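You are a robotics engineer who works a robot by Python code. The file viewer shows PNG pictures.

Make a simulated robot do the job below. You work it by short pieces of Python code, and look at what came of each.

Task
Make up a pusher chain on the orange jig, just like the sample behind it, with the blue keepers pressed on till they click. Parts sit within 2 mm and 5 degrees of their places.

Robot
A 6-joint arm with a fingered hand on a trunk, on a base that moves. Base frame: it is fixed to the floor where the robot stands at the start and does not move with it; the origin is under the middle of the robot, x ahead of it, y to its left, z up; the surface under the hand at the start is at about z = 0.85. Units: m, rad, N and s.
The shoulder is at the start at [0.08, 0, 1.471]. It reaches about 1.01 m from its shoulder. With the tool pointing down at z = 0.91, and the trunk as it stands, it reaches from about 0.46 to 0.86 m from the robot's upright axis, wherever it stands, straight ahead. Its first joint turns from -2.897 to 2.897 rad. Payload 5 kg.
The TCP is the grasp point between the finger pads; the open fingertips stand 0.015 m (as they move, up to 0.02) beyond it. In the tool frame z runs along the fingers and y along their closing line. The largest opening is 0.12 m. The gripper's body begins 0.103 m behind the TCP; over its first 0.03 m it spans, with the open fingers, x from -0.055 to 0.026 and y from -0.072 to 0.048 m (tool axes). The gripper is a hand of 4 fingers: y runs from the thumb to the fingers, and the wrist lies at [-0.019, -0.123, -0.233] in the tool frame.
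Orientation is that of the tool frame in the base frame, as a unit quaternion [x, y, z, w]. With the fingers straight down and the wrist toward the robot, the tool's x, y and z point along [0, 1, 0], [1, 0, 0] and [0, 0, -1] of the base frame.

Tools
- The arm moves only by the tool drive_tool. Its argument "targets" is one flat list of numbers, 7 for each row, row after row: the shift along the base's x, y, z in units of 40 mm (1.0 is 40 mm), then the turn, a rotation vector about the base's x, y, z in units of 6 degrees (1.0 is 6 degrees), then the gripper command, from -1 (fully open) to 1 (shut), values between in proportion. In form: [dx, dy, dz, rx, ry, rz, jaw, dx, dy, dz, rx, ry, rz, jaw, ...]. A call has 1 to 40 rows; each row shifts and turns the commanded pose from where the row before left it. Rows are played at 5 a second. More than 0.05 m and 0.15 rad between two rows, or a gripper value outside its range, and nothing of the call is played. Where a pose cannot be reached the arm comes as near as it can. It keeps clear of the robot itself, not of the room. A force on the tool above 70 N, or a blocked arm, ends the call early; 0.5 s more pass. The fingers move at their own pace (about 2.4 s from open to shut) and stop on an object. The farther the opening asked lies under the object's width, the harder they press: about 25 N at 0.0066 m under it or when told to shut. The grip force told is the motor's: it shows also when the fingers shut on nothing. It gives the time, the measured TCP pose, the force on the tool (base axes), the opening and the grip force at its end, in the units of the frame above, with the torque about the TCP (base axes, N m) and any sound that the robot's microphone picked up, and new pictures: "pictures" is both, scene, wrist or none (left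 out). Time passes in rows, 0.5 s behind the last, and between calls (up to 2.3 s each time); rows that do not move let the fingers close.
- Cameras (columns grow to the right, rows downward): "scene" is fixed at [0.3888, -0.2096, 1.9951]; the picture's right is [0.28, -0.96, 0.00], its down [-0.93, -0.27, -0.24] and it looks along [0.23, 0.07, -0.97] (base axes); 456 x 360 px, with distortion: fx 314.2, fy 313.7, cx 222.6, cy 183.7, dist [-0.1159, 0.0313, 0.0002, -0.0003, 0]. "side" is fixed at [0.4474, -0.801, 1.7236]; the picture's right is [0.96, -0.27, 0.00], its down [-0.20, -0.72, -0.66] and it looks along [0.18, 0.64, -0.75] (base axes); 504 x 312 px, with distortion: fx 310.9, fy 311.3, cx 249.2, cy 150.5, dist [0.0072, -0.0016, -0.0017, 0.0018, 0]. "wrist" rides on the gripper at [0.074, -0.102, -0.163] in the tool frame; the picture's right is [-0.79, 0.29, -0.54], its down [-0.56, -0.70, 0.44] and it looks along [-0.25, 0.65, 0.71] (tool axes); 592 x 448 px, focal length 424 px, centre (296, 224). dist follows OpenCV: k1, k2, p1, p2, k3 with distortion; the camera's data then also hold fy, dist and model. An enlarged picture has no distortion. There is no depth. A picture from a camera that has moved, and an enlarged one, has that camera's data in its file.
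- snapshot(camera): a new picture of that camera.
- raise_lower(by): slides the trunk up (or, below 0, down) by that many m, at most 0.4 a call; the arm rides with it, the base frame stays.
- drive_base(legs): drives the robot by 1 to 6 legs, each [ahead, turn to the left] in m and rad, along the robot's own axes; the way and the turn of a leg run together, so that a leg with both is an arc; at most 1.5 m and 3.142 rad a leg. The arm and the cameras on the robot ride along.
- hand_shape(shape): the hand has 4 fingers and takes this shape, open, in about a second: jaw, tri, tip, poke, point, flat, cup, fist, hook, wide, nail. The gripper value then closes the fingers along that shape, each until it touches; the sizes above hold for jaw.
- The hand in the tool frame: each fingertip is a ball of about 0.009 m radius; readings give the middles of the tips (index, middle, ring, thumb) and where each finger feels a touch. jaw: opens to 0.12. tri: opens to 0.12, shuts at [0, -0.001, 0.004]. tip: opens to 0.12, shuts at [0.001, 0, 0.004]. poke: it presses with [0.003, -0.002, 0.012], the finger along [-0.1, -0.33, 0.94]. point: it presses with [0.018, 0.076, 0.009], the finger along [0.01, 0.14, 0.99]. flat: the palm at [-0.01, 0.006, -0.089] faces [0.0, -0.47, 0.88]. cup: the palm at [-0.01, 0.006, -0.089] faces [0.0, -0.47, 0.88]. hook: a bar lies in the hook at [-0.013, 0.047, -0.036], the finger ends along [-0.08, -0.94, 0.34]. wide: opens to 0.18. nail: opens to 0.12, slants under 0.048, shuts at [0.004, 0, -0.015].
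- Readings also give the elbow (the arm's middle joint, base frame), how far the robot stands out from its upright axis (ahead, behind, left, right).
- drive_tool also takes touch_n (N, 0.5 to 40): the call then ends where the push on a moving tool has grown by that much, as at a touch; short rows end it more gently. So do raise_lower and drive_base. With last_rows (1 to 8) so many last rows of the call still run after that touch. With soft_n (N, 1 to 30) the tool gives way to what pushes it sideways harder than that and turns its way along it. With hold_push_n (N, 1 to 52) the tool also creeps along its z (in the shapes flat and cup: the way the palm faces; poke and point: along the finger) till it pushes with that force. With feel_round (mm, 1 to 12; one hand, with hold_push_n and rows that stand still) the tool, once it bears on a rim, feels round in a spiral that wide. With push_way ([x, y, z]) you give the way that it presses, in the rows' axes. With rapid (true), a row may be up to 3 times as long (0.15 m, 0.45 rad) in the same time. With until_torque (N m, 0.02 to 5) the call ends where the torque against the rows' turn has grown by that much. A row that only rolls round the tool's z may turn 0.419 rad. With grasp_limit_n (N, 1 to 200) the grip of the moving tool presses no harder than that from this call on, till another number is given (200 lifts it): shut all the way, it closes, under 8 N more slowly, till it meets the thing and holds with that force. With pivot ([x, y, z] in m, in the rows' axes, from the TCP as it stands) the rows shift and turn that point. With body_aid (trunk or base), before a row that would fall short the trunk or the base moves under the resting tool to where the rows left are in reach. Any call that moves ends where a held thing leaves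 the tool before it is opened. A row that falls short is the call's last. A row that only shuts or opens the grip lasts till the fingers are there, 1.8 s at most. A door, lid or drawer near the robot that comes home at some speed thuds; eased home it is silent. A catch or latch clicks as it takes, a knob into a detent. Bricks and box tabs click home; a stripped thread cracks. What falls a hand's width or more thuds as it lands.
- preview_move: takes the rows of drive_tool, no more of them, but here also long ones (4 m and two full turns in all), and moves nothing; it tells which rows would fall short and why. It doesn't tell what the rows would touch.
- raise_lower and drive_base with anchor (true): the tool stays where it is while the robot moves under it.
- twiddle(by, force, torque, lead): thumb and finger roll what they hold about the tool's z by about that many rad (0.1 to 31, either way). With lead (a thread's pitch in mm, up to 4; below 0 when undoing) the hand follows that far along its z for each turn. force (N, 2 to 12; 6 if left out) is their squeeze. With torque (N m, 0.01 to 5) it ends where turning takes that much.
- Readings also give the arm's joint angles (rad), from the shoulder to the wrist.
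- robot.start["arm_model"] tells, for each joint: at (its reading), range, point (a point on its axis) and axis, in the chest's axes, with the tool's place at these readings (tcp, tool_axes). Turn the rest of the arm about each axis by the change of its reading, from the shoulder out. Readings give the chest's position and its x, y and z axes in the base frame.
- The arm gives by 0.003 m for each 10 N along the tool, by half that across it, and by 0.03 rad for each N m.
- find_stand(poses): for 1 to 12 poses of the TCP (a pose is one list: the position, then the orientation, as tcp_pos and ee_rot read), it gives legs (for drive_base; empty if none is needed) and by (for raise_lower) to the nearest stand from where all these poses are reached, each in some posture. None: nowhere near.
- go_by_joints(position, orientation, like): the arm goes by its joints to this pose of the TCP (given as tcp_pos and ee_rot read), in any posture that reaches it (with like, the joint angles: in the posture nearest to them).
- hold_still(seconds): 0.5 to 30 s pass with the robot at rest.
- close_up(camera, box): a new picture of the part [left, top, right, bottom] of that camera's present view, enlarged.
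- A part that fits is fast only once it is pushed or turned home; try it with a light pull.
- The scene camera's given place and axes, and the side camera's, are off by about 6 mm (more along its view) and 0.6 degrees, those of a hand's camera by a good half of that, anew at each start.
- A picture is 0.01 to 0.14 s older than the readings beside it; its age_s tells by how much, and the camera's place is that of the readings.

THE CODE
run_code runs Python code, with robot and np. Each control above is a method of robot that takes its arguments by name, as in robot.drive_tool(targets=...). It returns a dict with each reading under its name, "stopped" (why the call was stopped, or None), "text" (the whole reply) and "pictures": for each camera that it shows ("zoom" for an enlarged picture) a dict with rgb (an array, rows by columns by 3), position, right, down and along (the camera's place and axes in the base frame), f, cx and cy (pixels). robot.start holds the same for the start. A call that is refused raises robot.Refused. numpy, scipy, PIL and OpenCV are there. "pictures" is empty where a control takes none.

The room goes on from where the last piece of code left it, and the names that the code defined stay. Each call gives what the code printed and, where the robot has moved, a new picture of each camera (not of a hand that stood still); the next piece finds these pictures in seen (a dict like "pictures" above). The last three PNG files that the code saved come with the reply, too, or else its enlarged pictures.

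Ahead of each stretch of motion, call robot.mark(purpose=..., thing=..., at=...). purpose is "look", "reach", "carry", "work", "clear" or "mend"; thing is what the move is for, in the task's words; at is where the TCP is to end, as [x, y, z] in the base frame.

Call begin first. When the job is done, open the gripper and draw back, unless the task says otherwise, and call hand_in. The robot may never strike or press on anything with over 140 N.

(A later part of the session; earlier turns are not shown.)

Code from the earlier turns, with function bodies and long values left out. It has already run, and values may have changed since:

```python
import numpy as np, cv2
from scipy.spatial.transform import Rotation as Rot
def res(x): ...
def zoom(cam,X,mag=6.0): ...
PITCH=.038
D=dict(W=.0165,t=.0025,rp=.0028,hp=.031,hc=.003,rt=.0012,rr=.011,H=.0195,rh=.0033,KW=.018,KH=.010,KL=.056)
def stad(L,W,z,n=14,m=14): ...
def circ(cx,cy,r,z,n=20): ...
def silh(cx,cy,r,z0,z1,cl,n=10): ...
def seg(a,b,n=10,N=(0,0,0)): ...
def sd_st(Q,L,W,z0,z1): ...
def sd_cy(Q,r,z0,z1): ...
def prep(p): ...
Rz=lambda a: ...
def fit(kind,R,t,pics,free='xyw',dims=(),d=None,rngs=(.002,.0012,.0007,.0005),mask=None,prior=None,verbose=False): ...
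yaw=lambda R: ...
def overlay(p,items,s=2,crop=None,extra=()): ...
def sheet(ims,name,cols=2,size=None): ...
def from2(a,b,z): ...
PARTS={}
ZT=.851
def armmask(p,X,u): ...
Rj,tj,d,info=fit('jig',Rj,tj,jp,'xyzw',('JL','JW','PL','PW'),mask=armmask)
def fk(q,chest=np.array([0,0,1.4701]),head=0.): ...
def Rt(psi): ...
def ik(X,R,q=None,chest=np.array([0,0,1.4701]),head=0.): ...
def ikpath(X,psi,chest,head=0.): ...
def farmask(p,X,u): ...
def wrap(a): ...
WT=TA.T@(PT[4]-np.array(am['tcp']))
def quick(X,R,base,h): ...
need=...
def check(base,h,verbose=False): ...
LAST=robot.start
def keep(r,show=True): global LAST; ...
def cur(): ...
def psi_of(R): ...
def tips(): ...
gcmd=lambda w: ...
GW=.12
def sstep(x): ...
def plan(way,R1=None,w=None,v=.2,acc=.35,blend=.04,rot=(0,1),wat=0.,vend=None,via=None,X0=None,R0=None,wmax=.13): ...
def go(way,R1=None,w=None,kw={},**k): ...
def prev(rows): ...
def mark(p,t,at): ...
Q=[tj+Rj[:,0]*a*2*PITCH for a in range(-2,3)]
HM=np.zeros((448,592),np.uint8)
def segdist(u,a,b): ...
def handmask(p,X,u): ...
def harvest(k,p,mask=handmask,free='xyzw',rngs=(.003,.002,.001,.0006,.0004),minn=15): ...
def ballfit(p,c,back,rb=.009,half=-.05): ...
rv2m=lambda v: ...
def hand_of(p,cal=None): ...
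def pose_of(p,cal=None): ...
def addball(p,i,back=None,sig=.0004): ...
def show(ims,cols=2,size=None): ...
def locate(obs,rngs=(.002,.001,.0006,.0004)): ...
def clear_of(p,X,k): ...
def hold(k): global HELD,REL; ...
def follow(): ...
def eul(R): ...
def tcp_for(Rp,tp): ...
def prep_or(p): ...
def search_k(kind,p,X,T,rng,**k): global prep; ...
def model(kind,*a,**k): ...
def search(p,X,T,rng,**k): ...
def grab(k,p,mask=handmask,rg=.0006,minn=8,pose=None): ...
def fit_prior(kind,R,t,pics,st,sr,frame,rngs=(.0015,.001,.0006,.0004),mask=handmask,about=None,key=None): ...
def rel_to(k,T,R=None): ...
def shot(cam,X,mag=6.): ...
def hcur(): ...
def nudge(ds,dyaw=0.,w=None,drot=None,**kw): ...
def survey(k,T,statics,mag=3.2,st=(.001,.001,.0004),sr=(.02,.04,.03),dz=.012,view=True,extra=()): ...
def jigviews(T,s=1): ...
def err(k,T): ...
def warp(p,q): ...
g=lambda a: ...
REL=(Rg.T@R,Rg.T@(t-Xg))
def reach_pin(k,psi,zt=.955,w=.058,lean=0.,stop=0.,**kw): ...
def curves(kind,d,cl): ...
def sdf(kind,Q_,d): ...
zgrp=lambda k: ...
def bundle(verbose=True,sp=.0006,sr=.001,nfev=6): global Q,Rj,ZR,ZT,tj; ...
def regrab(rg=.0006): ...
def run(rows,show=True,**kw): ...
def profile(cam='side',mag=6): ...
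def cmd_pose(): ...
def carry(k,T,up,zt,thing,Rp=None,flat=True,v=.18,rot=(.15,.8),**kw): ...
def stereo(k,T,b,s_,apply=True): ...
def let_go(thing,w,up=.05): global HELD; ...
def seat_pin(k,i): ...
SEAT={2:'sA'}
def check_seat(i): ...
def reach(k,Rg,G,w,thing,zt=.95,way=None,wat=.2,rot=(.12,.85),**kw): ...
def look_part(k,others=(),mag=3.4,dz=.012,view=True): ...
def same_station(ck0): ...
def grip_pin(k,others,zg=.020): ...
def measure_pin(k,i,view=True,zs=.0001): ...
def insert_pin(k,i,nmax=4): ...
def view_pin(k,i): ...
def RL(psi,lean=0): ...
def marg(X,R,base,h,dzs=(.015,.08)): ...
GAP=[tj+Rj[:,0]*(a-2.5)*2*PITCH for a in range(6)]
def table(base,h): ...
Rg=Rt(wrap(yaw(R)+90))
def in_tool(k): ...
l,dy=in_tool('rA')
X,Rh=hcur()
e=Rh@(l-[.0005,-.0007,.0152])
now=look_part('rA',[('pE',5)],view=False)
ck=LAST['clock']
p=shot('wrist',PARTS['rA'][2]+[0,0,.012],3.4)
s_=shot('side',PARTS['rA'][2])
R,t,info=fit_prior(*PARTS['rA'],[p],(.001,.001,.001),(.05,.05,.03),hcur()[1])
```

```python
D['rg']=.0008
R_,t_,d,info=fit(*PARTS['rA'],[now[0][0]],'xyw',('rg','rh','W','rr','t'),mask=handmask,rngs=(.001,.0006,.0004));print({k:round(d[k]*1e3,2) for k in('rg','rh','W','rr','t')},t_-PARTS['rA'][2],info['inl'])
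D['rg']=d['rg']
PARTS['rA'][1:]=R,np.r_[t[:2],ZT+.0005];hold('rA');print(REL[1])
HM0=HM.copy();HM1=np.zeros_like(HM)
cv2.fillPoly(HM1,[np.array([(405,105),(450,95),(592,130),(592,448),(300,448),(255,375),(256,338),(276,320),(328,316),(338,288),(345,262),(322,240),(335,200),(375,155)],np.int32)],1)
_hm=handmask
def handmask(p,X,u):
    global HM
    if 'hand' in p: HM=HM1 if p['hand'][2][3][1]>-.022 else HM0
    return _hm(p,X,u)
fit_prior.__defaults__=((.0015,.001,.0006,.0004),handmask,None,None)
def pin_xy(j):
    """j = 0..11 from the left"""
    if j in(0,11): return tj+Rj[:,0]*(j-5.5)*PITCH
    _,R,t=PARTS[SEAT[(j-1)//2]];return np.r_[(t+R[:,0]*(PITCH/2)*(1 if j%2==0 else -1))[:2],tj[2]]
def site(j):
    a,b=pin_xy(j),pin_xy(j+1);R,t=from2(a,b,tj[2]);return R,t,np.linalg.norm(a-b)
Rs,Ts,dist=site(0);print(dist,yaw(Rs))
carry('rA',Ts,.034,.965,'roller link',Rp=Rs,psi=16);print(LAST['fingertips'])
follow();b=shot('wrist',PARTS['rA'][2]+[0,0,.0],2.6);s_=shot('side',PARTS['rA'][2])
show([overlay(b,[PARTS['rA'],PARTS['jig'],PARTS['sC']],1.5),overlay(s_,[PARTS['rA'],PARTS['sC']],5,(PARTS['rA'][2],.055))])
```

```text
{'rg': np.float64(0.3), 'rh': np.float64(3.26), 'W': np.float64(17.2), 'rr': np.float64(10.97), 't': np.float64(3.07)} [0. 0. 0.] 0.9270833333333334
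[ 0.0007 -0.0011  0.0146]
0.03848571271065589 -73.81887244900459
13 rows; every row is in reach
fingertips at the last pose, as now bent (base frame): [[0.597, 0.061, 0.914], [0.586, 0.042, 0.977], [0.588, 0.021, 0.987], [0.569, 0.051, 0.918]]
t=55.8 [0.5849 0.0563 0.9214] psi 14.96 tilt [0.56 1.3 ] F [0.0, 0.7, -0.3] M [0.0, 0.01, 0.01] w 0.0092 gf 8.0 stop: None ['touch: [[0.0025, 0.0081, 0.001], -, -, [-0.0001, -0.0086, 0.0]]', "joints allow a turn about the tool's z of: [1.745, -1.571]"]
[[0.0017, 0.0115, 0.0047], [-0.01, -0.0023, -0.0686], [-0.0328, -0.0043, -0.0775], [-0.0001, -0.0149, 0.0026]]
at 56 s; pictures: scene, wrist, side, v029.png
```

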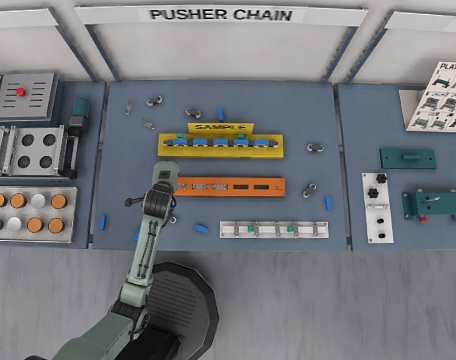

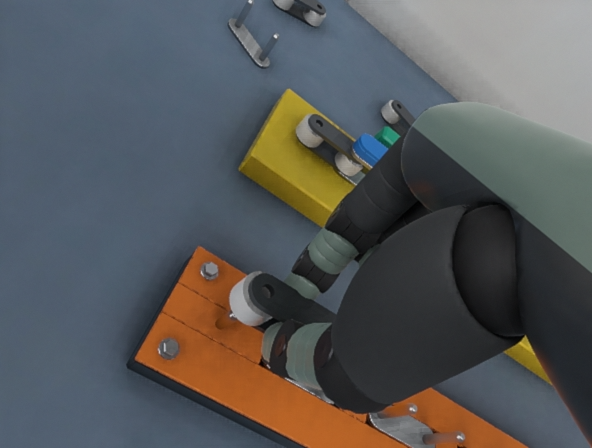

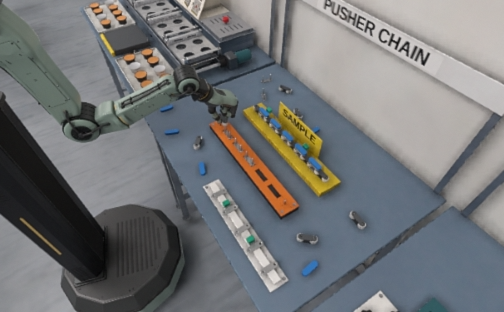

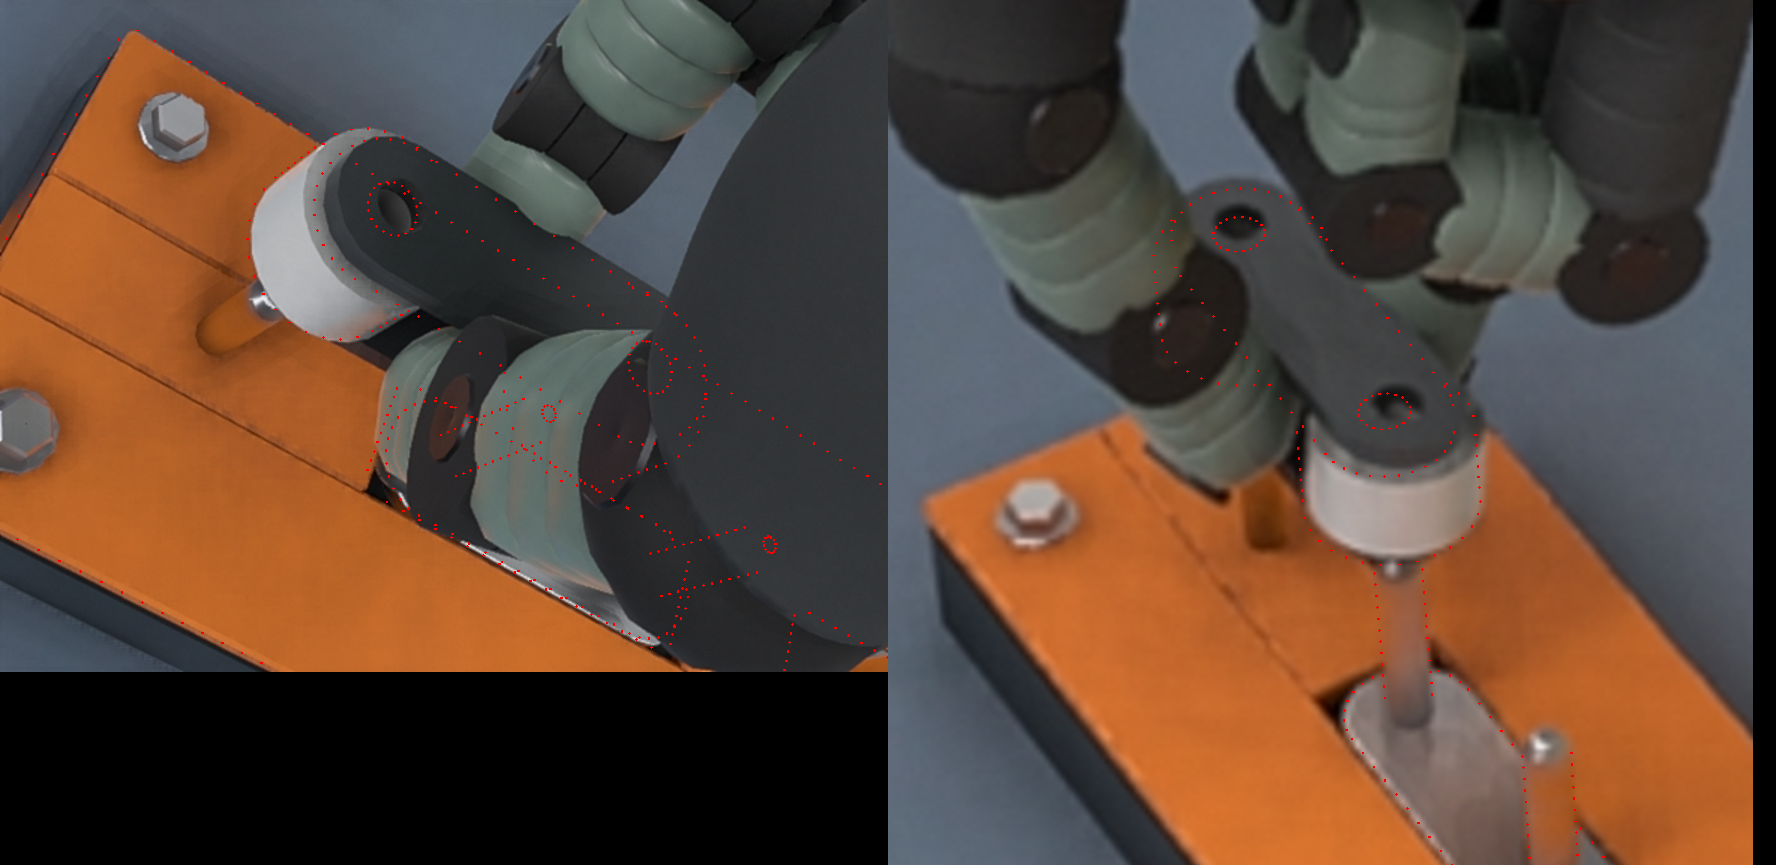

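```python
def mask2(p,X,u):
    if p['cam']=='wrist': return handmask(p,X,u)
    T,R,f=p['hand'];o,_=pose_of(p);ok=np.ones(len(X),bool)
    caps=[(f[0],f[0]+[0.002,.012,-.02],.0092),(f[3],f[3]+[0,-.013,-.02],.0098),(f[3]+[0,-.013,-.02],np.array([0,-.045,-.05]),.012),
          (f[1],np.array([-.012,0,-.046]),.010),(f[2],np.array([-.034,0,-.053]),.010),(np.array([-.012,0,-.046]),np.array([-.012,.03,-.04]),.011),(np.array([-.034,0,-.053]),np.array([-.035,.028,-.046]),.011)]
    Xl=(X-T)@R;ol=(o-T)@R;v=ol-Xl;v/=np.linalg.norm(v,axis=1)[:,None]
    S=(Xl[:,None]+v[:,None]*np.arange(0,.12,.002)[None,:,None])
    for a,b,r in caps: ok&=segdist(S.reshape(-1,3),a,b).reshape(S.shape[:2]).min(1)>r
    return ok
def measure(k,Rs,Ts,st=(.001,.001,.001),sr=(.04,.04,.03),view=True,rngs=(.002,.001,.0006,.0004),extra=(),dz=.008):
    hcur();follow();t=PARTS[k][2];Tj=np.r_[Ts[:2],tj[2]]
    b=shot('wrist',t+[0,0,dz],3.2);s_=shot('side',t)
    ps=[(shot('wrist',Tj-Rj[:,0]*.045,2.4),'jig'),(shot('wrist',Tj+Rj[:,0]*.05-Rj[:,1]*.03,3),'jig')]+[(shot('wrist',PARTS[j][2]+[0,0,.01],4),j) for j in extra]
    r=locate(ps,(.003,.0015,.0008,.0005));follow();X,Rh=hcur()
    R,t,info=fit_prior(*PARTS[k],[b,s_],st,sr,Rh,about=X,mask=mask2,rngs=rngs,key=k)
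    if R[:,0]@Rs[:,0]<0 and PARTS[k][0]!='dog': R=R@Rz(np.pi)
    PARTS[k][1:]=R,t;hold(k);print('hand',r,'part',info);print(k,rel_to(k,Ts,Rs))
    if view: show([overlay(b,[PARTS[k]],1.5),overlay(s_,[PARTS[k]],5,(t+[0,0,.003],.048))])
    return b,s_,ps
b,s_,ps=measure('rA',Rs,Ts)
```

```text
hand (array([ 0.4 ,  0.66, -0.38, -0.18,  0.05,  0.69]), 66, 1.0) part {'dt': array([ 0.05,  0.3 , -1.2 ]), 'dr': array([ 3.6 ,  1.88, -2.34]), 'n': [71, 107], 'inl': 0.89}
rA off mm (along, across, up) [-1.29  0.14 34.06] yaw 2.22 roll/pitch [-3.45  2.18]
at 56 s; pictures: v030.png
```

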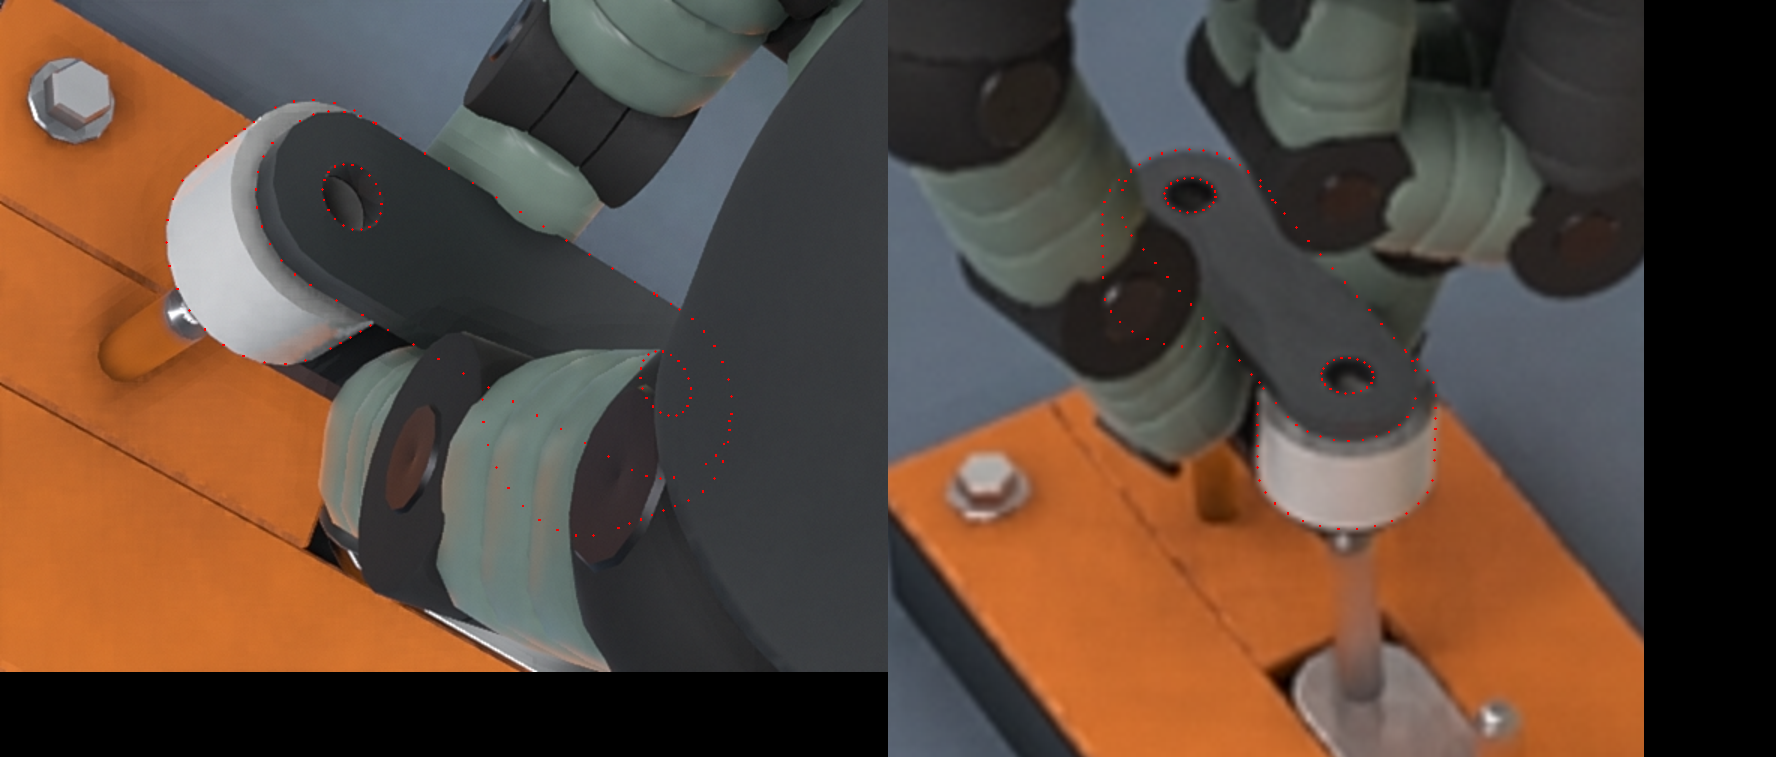

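```python
def align(k,Rs,Ts,up,n=2,gain=1.,**kw):
    X,Rh=hcur();_,R,t=PARTS[k];dR=Rs@R.T;rv=Rot.from_matrix(dR).as_rotvec()*gain;dR=rv2m(rv)
    Xn=Ts+[0,0,up]+dR@(X-t);e=Xn-X
    rows=[np.r_[(e*[1,1,0]*(i==0)+e*[0,0,1]/n)/.04,(rv/np.radians(6))*(i==0),gcmd(GW)] for i in range(n)]
    return run(rows,**kw)
align('rA',Rs,Ts,.0305)
b,s_,ps=measure('rA',Rs,Ts,st=(.0005,.0005,.0005),sr=(.02,.02,.02),rngs=(.001,.0006,.0004))
```

```text
t=56.7 [0.5854 0.0552 0.919 ] psi 12.78 tilt [-0.68 -2.69] F [0.1, -0.3, 0.0] M [-0.01, 0.0, -0.01] w 0.0092 gf 7.9 stop: None ['touch: [[0.0016, 0.0078, 0.0017], -, -, [-0.0001, -0.0096, 0.0009]]', "joints allow a turn about the tool's z of: [1.92, -1.745]"]
hand (array([-0.31, -0.83, -0.49, -0.51,  0.19,  0.51]), 67, 1.0) part {'dt': array([ 0.02, -0.17, -0.18]), 'dr': array([ 0.06, -0.09,  0.32]), 'n': [72, 104], 'inl': 0.89}
rA off mm (along, across, up) [ 0.89 -0.08 31.23] yaw -0.25 roll/pitch [-0.1  -0.11]
at 57 s; pictures: scene, wrist, side, v031.png
```

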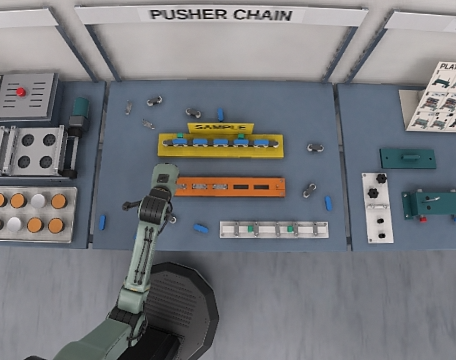

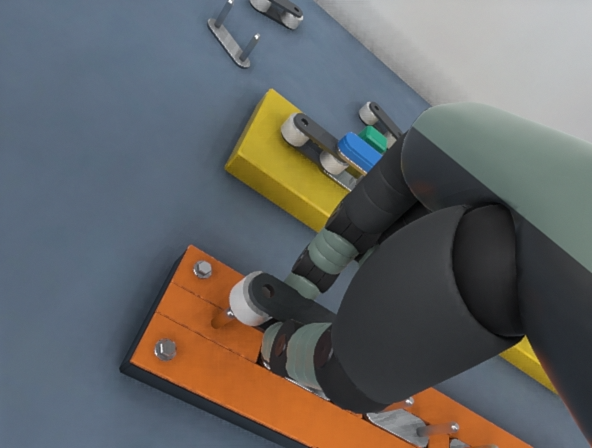

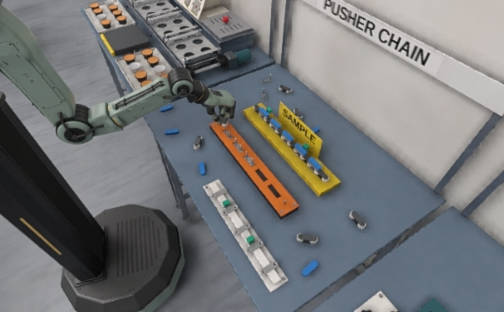

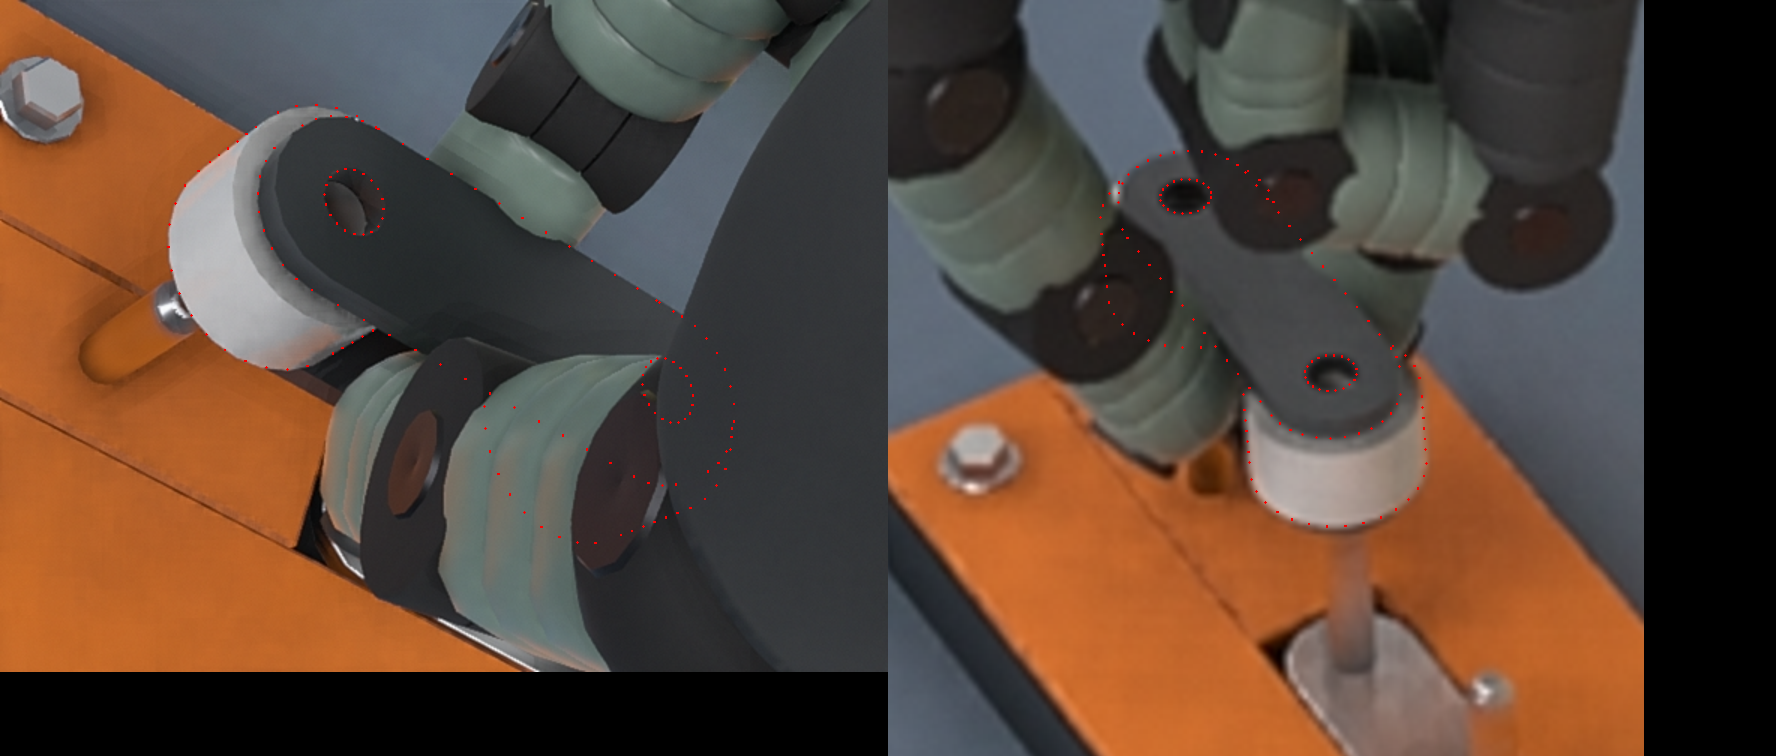

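```python
def sink(k,Rs,Ts,up,step=.003,touch=4,gain=.9):
    e=(Ts+[0,0,up]-PARTS[k][2]);n=max(1,int(np.ceil(-e[2]/step)))
    return nudge([e*[gain,gain,0]+[0,0,-.0005]]+[[0,0,(e[2]+.0005)/n]]*n,touch_n=touch)
mark('work','roller link',cur()[0]-[0,0,.028])
sink('rA',Rs,Ts,.0035)
b,s_,ps=measure('rA',Rs,Ts)
```

```text
t=59.2 [0.5849 0.0552 0.8921] psi 12.94 tilt [-0.69 -2.52] F [-0.7, 0.0, -0.7] M [0.0, 0.02, -0.01] w 0.0092 gf 8.0 stop: None ['touch: [[0.002, 0.0085, 0.0013], -, -, [0.0017, -0.0088, -0.0001]]', "joints allow a turn about the tool's z of: [1.92, -1.92]"]
hand (array([-0.02, -0.26,  0.03,  0.09, -0.02, -0.41]), 57, 1.0) part {'dt': array([0.08, 0.1 , 0.06]), 'dr': array([0.16, 0.36, 0.23]), 'n': [76, 94], 'inl': 0.92}
rA off mm (along, across, up) [ 0.2  -0.03  4.07] yaw -0.40 roll/pitch [-0.34  0.26]
at 59 s; pictures: scene, wrist, side, v032.png
```

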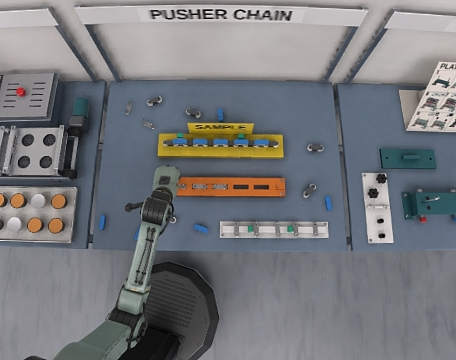

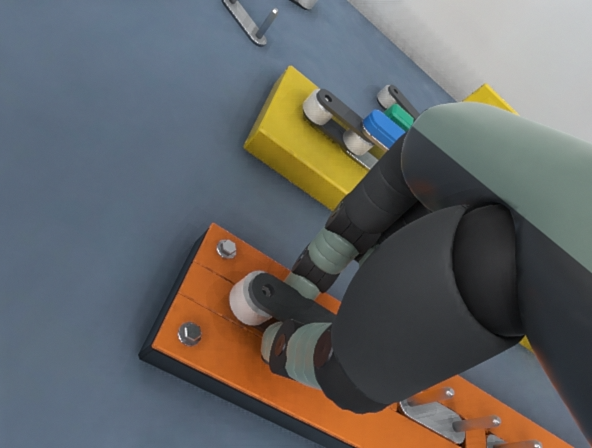

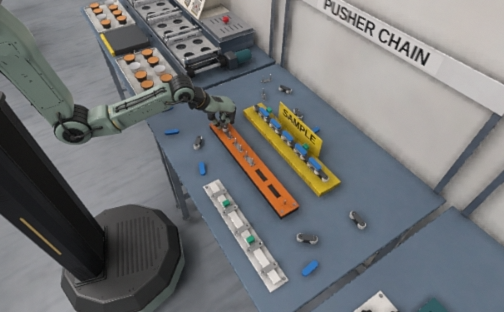

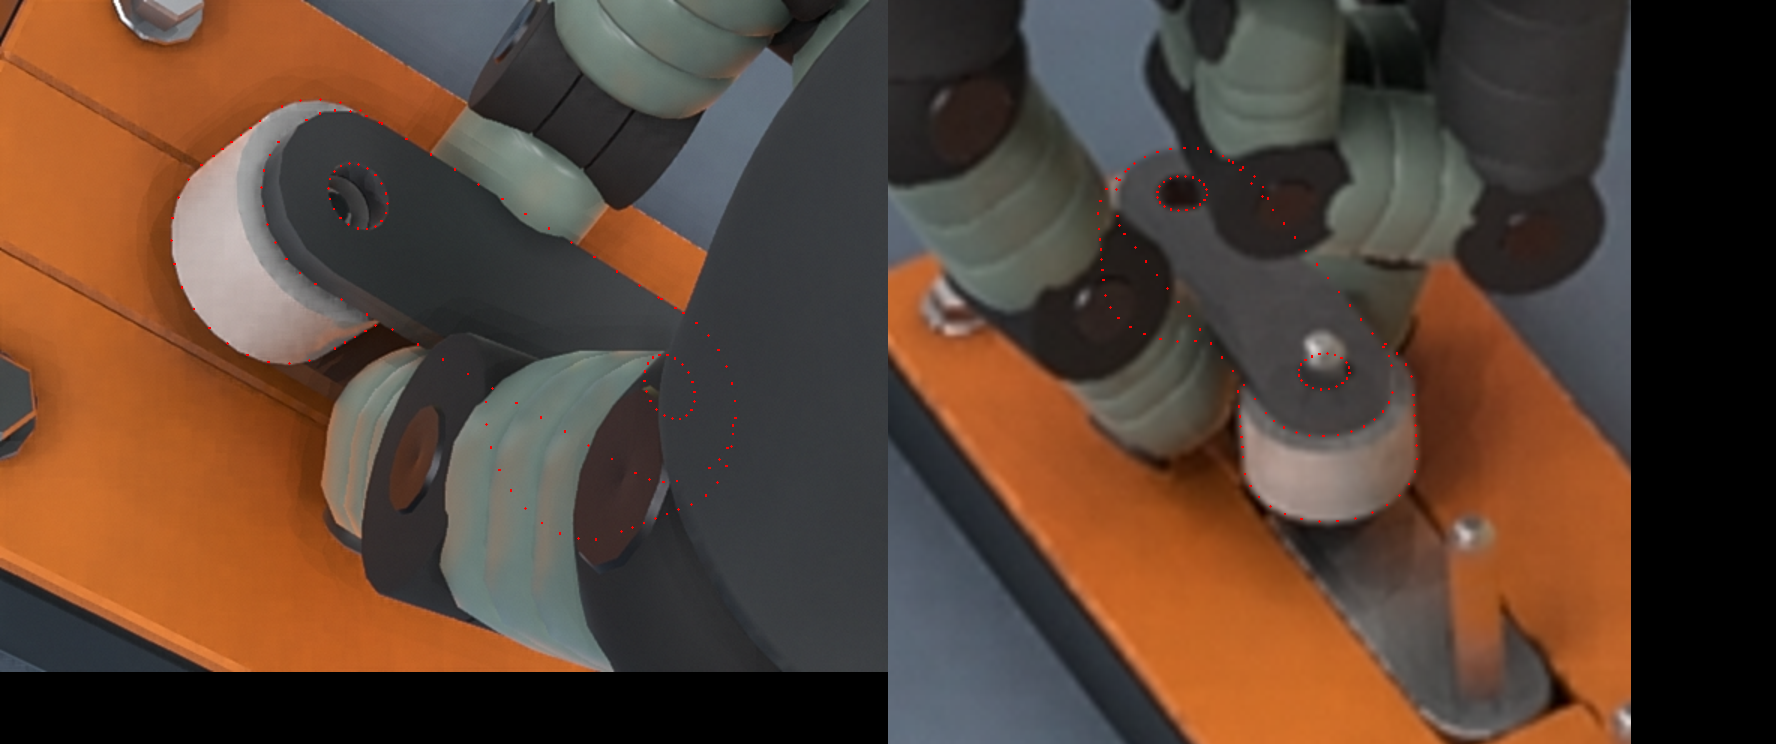

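```python
RELR=REL;print(REL[1],np.degrees(Rot.from_matrix(REL[0]@np.diag([-1,1,-1.])).as_rotvec()))
let_go('roller link',.030)
PARTS['rA'][1:]=Rs.copy(),Ts.copy()
def Rrol(psi): return Rt(psi)@rv2m([np.radians(-2.2),0,0])
print((Rrol(0)@[0,.013,.005])[2],(Rrol(0)@[0,-.013,.003])[2])
def reach_rol(k,psi,zt=.945,**kw):
    kind,R,t=PARTS[k];Rg=Rrol(psi)
    reach(k,Rg,t-Rg@[.0006,-.0010,.0172+.005],.036,'roller link',zt=zt,wat=.3,**kw)
reach_rol('rB',wrap(yaw(PARTS['rB'][1])+90))
now=look_part('rB',[],dz=.012)
def check_on(k,Rs,Ts,cams=('scene','side')):
    ps=[shot(c,Ts) for c in cams]
    R,t,info=fit_prior(*PARTS[k],ps,(.001,.001,.003),(.05,.05,.03),Rs,rngs=(.0025,.0012,.0006,.0004),mask=None,key=k);PARTS[k][1:]=R,t;print(k,info['inl'],rel_to(k,Ts,Rs))
    return [overlay(p,[PARTS[k]],5,(t+[0,0,.008],.045)) for p in ps]
show(check_on('rA',Rs,Ts))
```

```text
[ 0.0014 -0.0019  0.0131] [ 2.6078  1.5452 -2.8859]
t=60.9 [0.5835 0.0551 0.8902] psi 12.94 tilt [-0.76 -2.61] F [-0.2, -0.4, 1.1] M [-0.02, 0.03, 0.02] w 0.0335 gf 0.1 stop: None ['mean force: [-0.02, -0.07, -0.26]', "joints allow a turn about the tool's z of: [1.92, -1.92]"]
-0.0044972730639153465 -0.003496830267369623
10 rows; every row is in reach
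fingertips at the last pose, as now bent (base frame): [[0.5, 0.01, 0.869], [0.467, 0.012, 0.929], [0.455, -0.007, 0.938], [0.454, 0.03, 0.869]]
t=63.3 [0.4774 0.0192 0.8711] psi -23.67 tilt [-0.78 -2.15] F [0.4, 0.0, -0.1] M [-0.03, -0.01, -0.02] w 0.0375 gf 0.0 stop: None ["joints allow a turn about the tool's z of: [1.222, -2.269]"]
hand (array([ 1.  , -0.39,  0.7 ,  0.18,  0.38,  0.27]), 114, 0.91) in tool (array([ 0.0003, -0.0022,  0.0211]), np.float64(-0.3552399053318567))
rA 0.94 off mm (along, across, up) [-0.13 -0.06 -0.22] yaw -1.05 roll/pitch [ 0.46 -0.34]
at 63 s; pictures: scene, wrist, side, v033.png, v034.png
```

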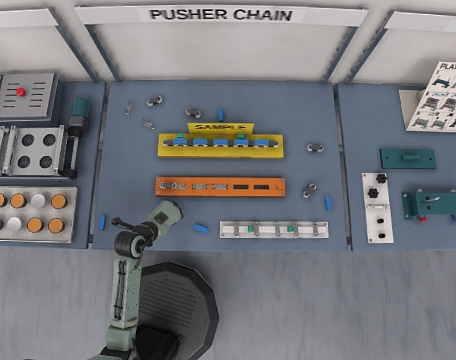

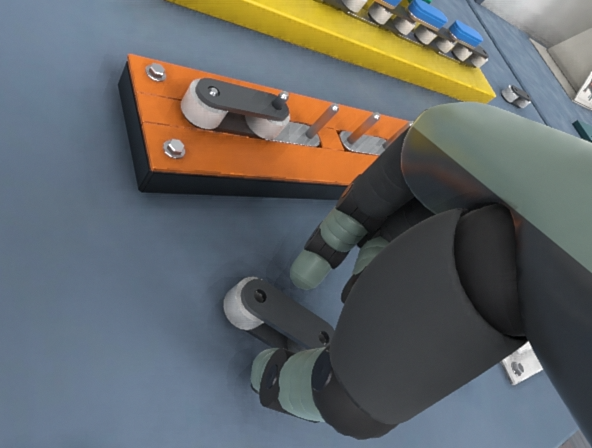

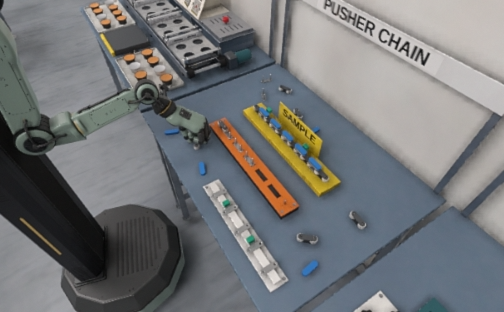

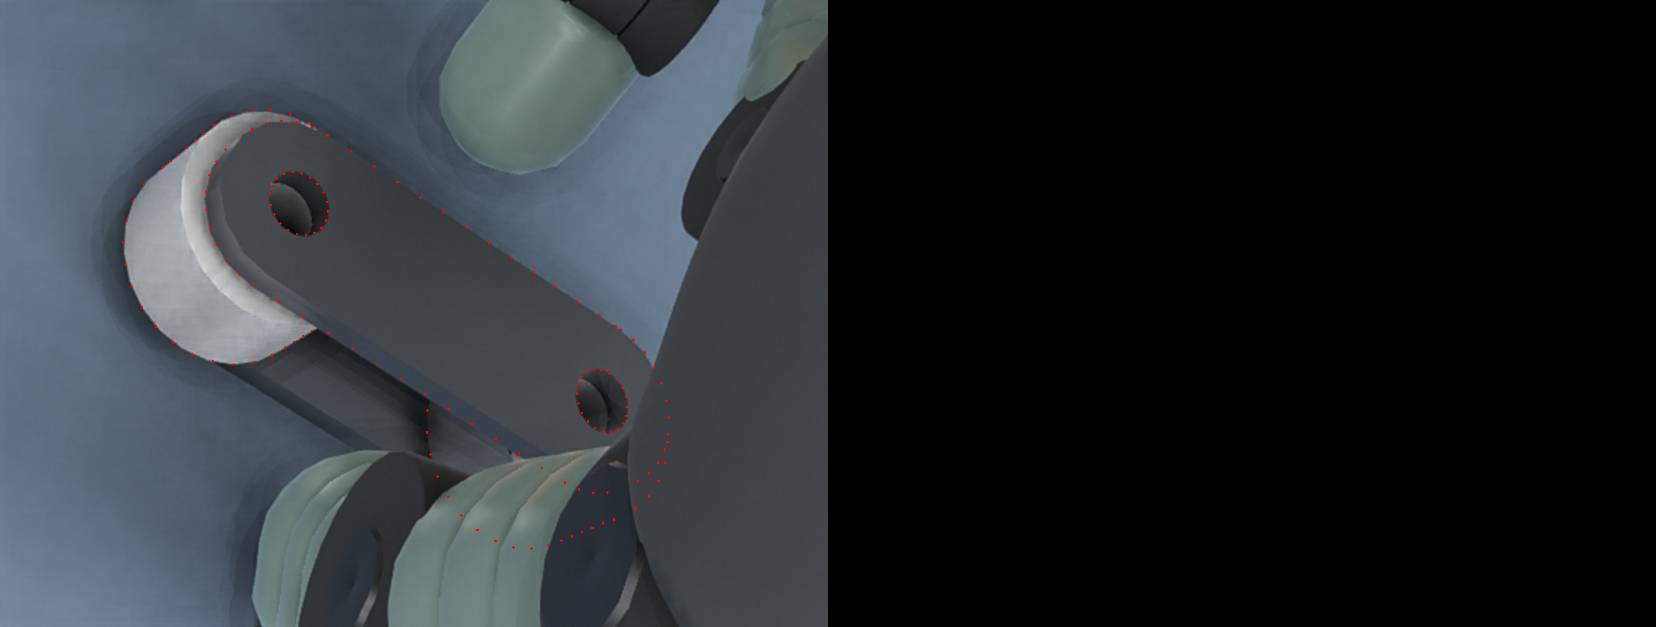

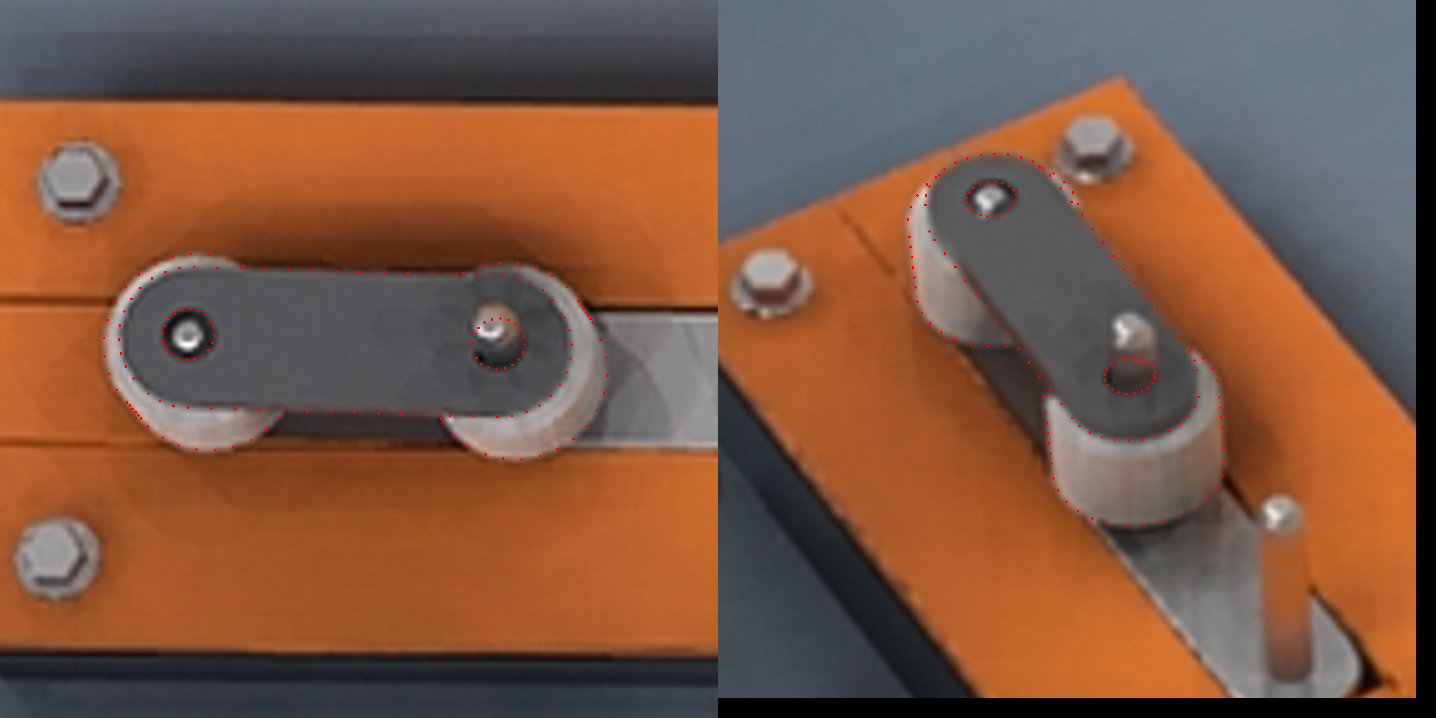

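```python
def refit_seat(i,cams=('scene','side')):
    s=SEAT[i];ps=[shot(c,Q[i]) for c in cams]
    m=lambda p,X,u:clear_of(p,X,s)&handmask(p,X,u)
    R,t,d,info=fit(*PARTS[s],ps,'xyw',rngs=(.001,.0006,.0004),mask=m)
    if info['inl']>.6 and np.linalg.norm((t-Q[i])[:2])<.0012: PARTS[s][1:]=R,t
    print(s,info['n'],round(info['inl'],2),rel_to(s,Q[i]))
def grip_rol(k):
    l,dy=in_tool(k);X,Rh=hcur();e=Rh@(l-[.0008,-.0012,.0175])
    nudge([e*[1,1,.5],e*[0,0,.5]],dy if abs(dy)>.5 else 0)
    look_part(k,[],view=False);ck=LAST['clock']
    run([[0,0,0,0,0,0,1]],grasp_limit_n=7.9);same_station(ck);print(LAST['fingertips'])
    p=shot('wrist',PARTS[k][2]+[0,0,.012],3.4)
    R,t,info=fit_prior(*PARTS[k],[p],(.001,.001,.002),(.03,.03,.03),hcur()[1],rngs=(.003,.002,.001,.0006,.0004));PARTS[k][1:]=R,t;hold(k);print(info,eul(R),REL[1])
    return overlay(p,[PARTS[k]],1.4)
refit_seat(0);refit_seat(1)
im=grip_rol('rB');show([im],1)
```

```text
sC [60, 66] 0.87 off mm (along, across, up) [ 0.39 -0.55 -3.07] yaw 0.07 roll/pitch [0. 0.]
sB [98, 95] 0.89 off mm (along, across, up) [ 0.65  0.29 -3.07] yaw -0.18 roll/pitch [0. 0.]
t=64.0 [0.4781 0.0181 0.8699] psi -23.67 tilt [-0.78 -2.15] F [-0.1, 1.1, -0.3] M [-0.02, -0.01, -0.06] w 0.0375 gf 0.1 stop: None ["joints allow a turn about the tool's z of: [1.222, -2.269]"]
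hand (array([ 0.06,  0.38, -0.39,  0.29,  0.47,  0.27]), 112, 0.92) in tool (array([ 0.0018, -0.0021,  0.0184]), np.float64(-0.36619473488032384))
t=65.7 [0.4783 0.0183 0.8699] psi -23.67 tilt [-0.78 -2.15] F [-0.1, -0.7, -0.6] M [0.02, 0.01, -0.01] w 0.0156 gf 7.4 stop: None ['mean force: [-0.1, -0.14, 0.06]', 'touch: [[0.0014, 0.0075, 0.0025], -, -, [-0.0002, -0.0082, 0.002]]', "joints allow a turn about the tool's z of: [1.222, -2.269]"]
[[0.0018, 0.0142, 0.0047], [-0.0112, -0.0041, -0.0578], [-0.0327, -0.008, -0.0688], [-0.0002, -0.017, 0.0031]]
{'dt': array([-0.5 ,  0.81, -0.76]), 'dr': array([-1.77, -0.86, -1.97]), 'n': [79], 'inl': 0.92} [ 1.76 -0.96] [ 0.0013 -0.0013  0.0176]
at 66 s; pictures: scene, wrist, side, v035.png
```

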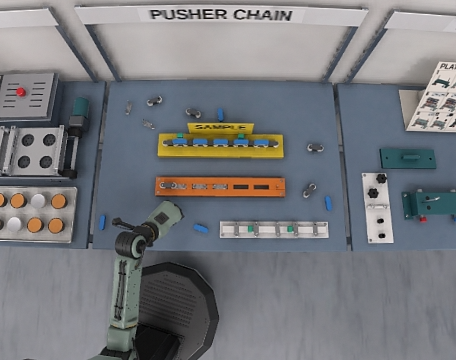

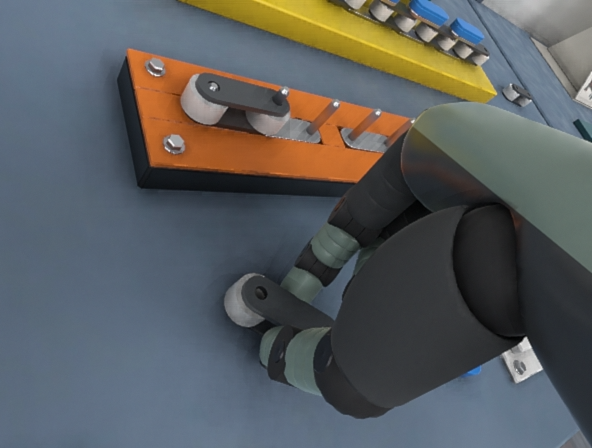

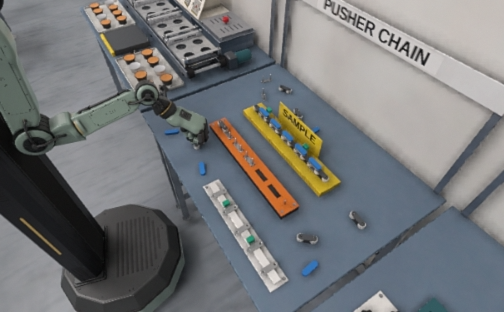

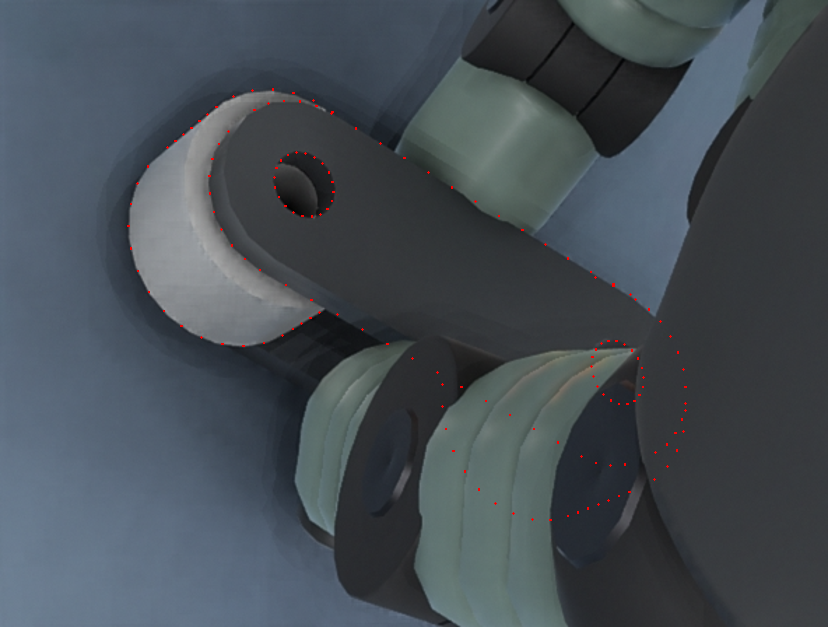

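```python
Rs,Ts,dist=site(2);print(dist,yaw(Rs))
carry('rB',Ts,.034,.965,'roller link',Rp=Rs,psi=16)
b,s_,ps=measure('rB',Rs,Ts)
```

```text
0.03826738219916364 -72.24577459373653
12 rows; every row is in reach
fingertips at the last pose, as now bent (base frame): [[0.619, -0.013, 0.921], [0.605, -0.032, 0.983], [0.607, -0.054, 0.993], [0.589, -0.023, 0.923]]
t=68.5 [ 0.6061 -0.0191  0.9263] psi 16.01 tilt [1.21 0.09] F [-0.5, -0.1, -1.2] M [0.0, -0.01, 0.01] w 0.0126 gf 8.0 stop: None ['touch: [[0.0027, 0.0092, 0.0015], -, -, [0.0013, -0.0075, 0.0024]]', "joints allow a turn about the tool's z of: [1.92, -1.571]"]
hand (array([ 0.4 ,  0.39, -0.11, -0.63,  0.14,  1.03]), 110, 0.93) part {'dt': array([ 0.69, -0.5 , -1.42]), 'dr': array([-9.25,  1.08,  0.95]), 'n': [62, 88], 'inl': 0.76}
rB off mm (along, across, up) [-0.71  2.38 36.38] yaw -1.10 roll/pitch [9.   0.99]
at 69 s; pictures: scene, wrist, side, v036.png
```

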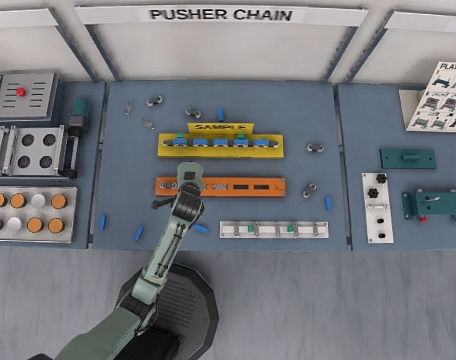

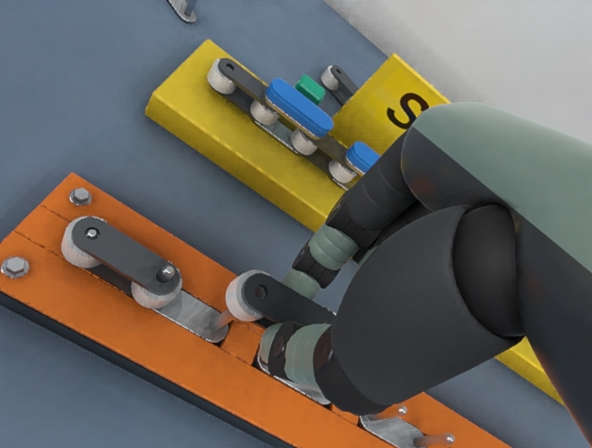

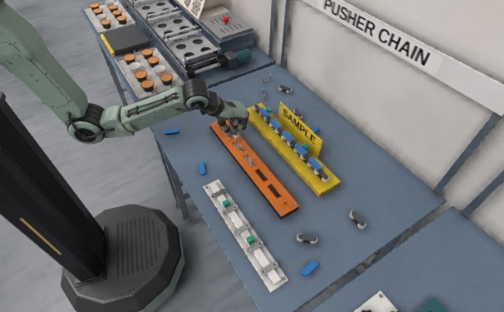

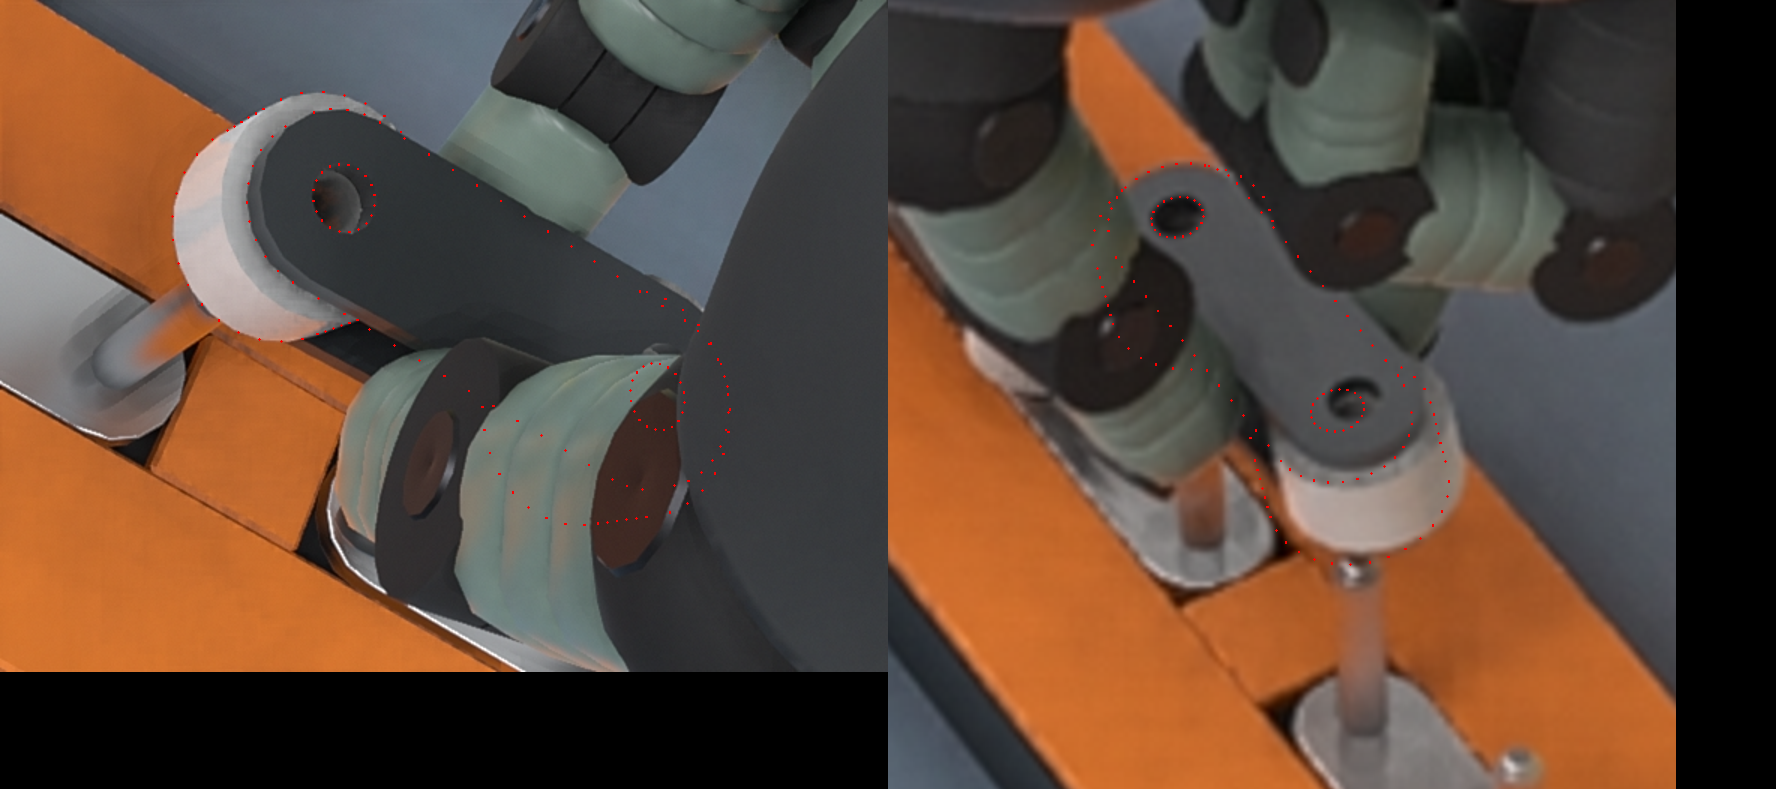

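```python
def multifit(k,pics,starts,st=(.002,.002,.002),sr=(.15,.15,.15),mask=None,rngs=(.003,.002,.001,.0006,.0004)):
    kind,R0_,t0=PARTS[k];X,Rh=hcur();c=t0+R0_@[0,0,.012 if kind=='rol' else .002];out=[]
    for s in starts:
        dR=rv2m(Rj@np.radians(s));R,t,info=fit_prior(kind,dR@R0_,c+dR@(t0-c),pics,st,sr,Rh,about=c,mask=mask or mask2,rngs=rngs,key=k)
        out.append((info['inl']*sum(info['n']),R,t,info))
    _,R,t,info=max(out,key=lambda a:a[0]);print([round(o[0]) for o in out],info['inl'],info['n']);PARTS[k][1:]=R,t;hold(k)
multifit('rB',[b,s_],[(0,0,0),(0,0,3),(0,-3,3),(3,0,3),(0,-4,0)]);print(rel_to('rB',Ts,Rs))
show([overlay(b,[PARTS['rB']],1.5),overlay(s_,[PARTS['rB']],5,(PARTS['rB'][2]+[0,0,.003],.048))])
```

```text
[171, 171, 171, 171, 171] 0.91 [74, 114]
off mm (along, across, up) [-0.67  3.61 36.82] yaw 2.45 roll/pitch [9.65 0.11]
at 69 s; pictures: v037.png
```

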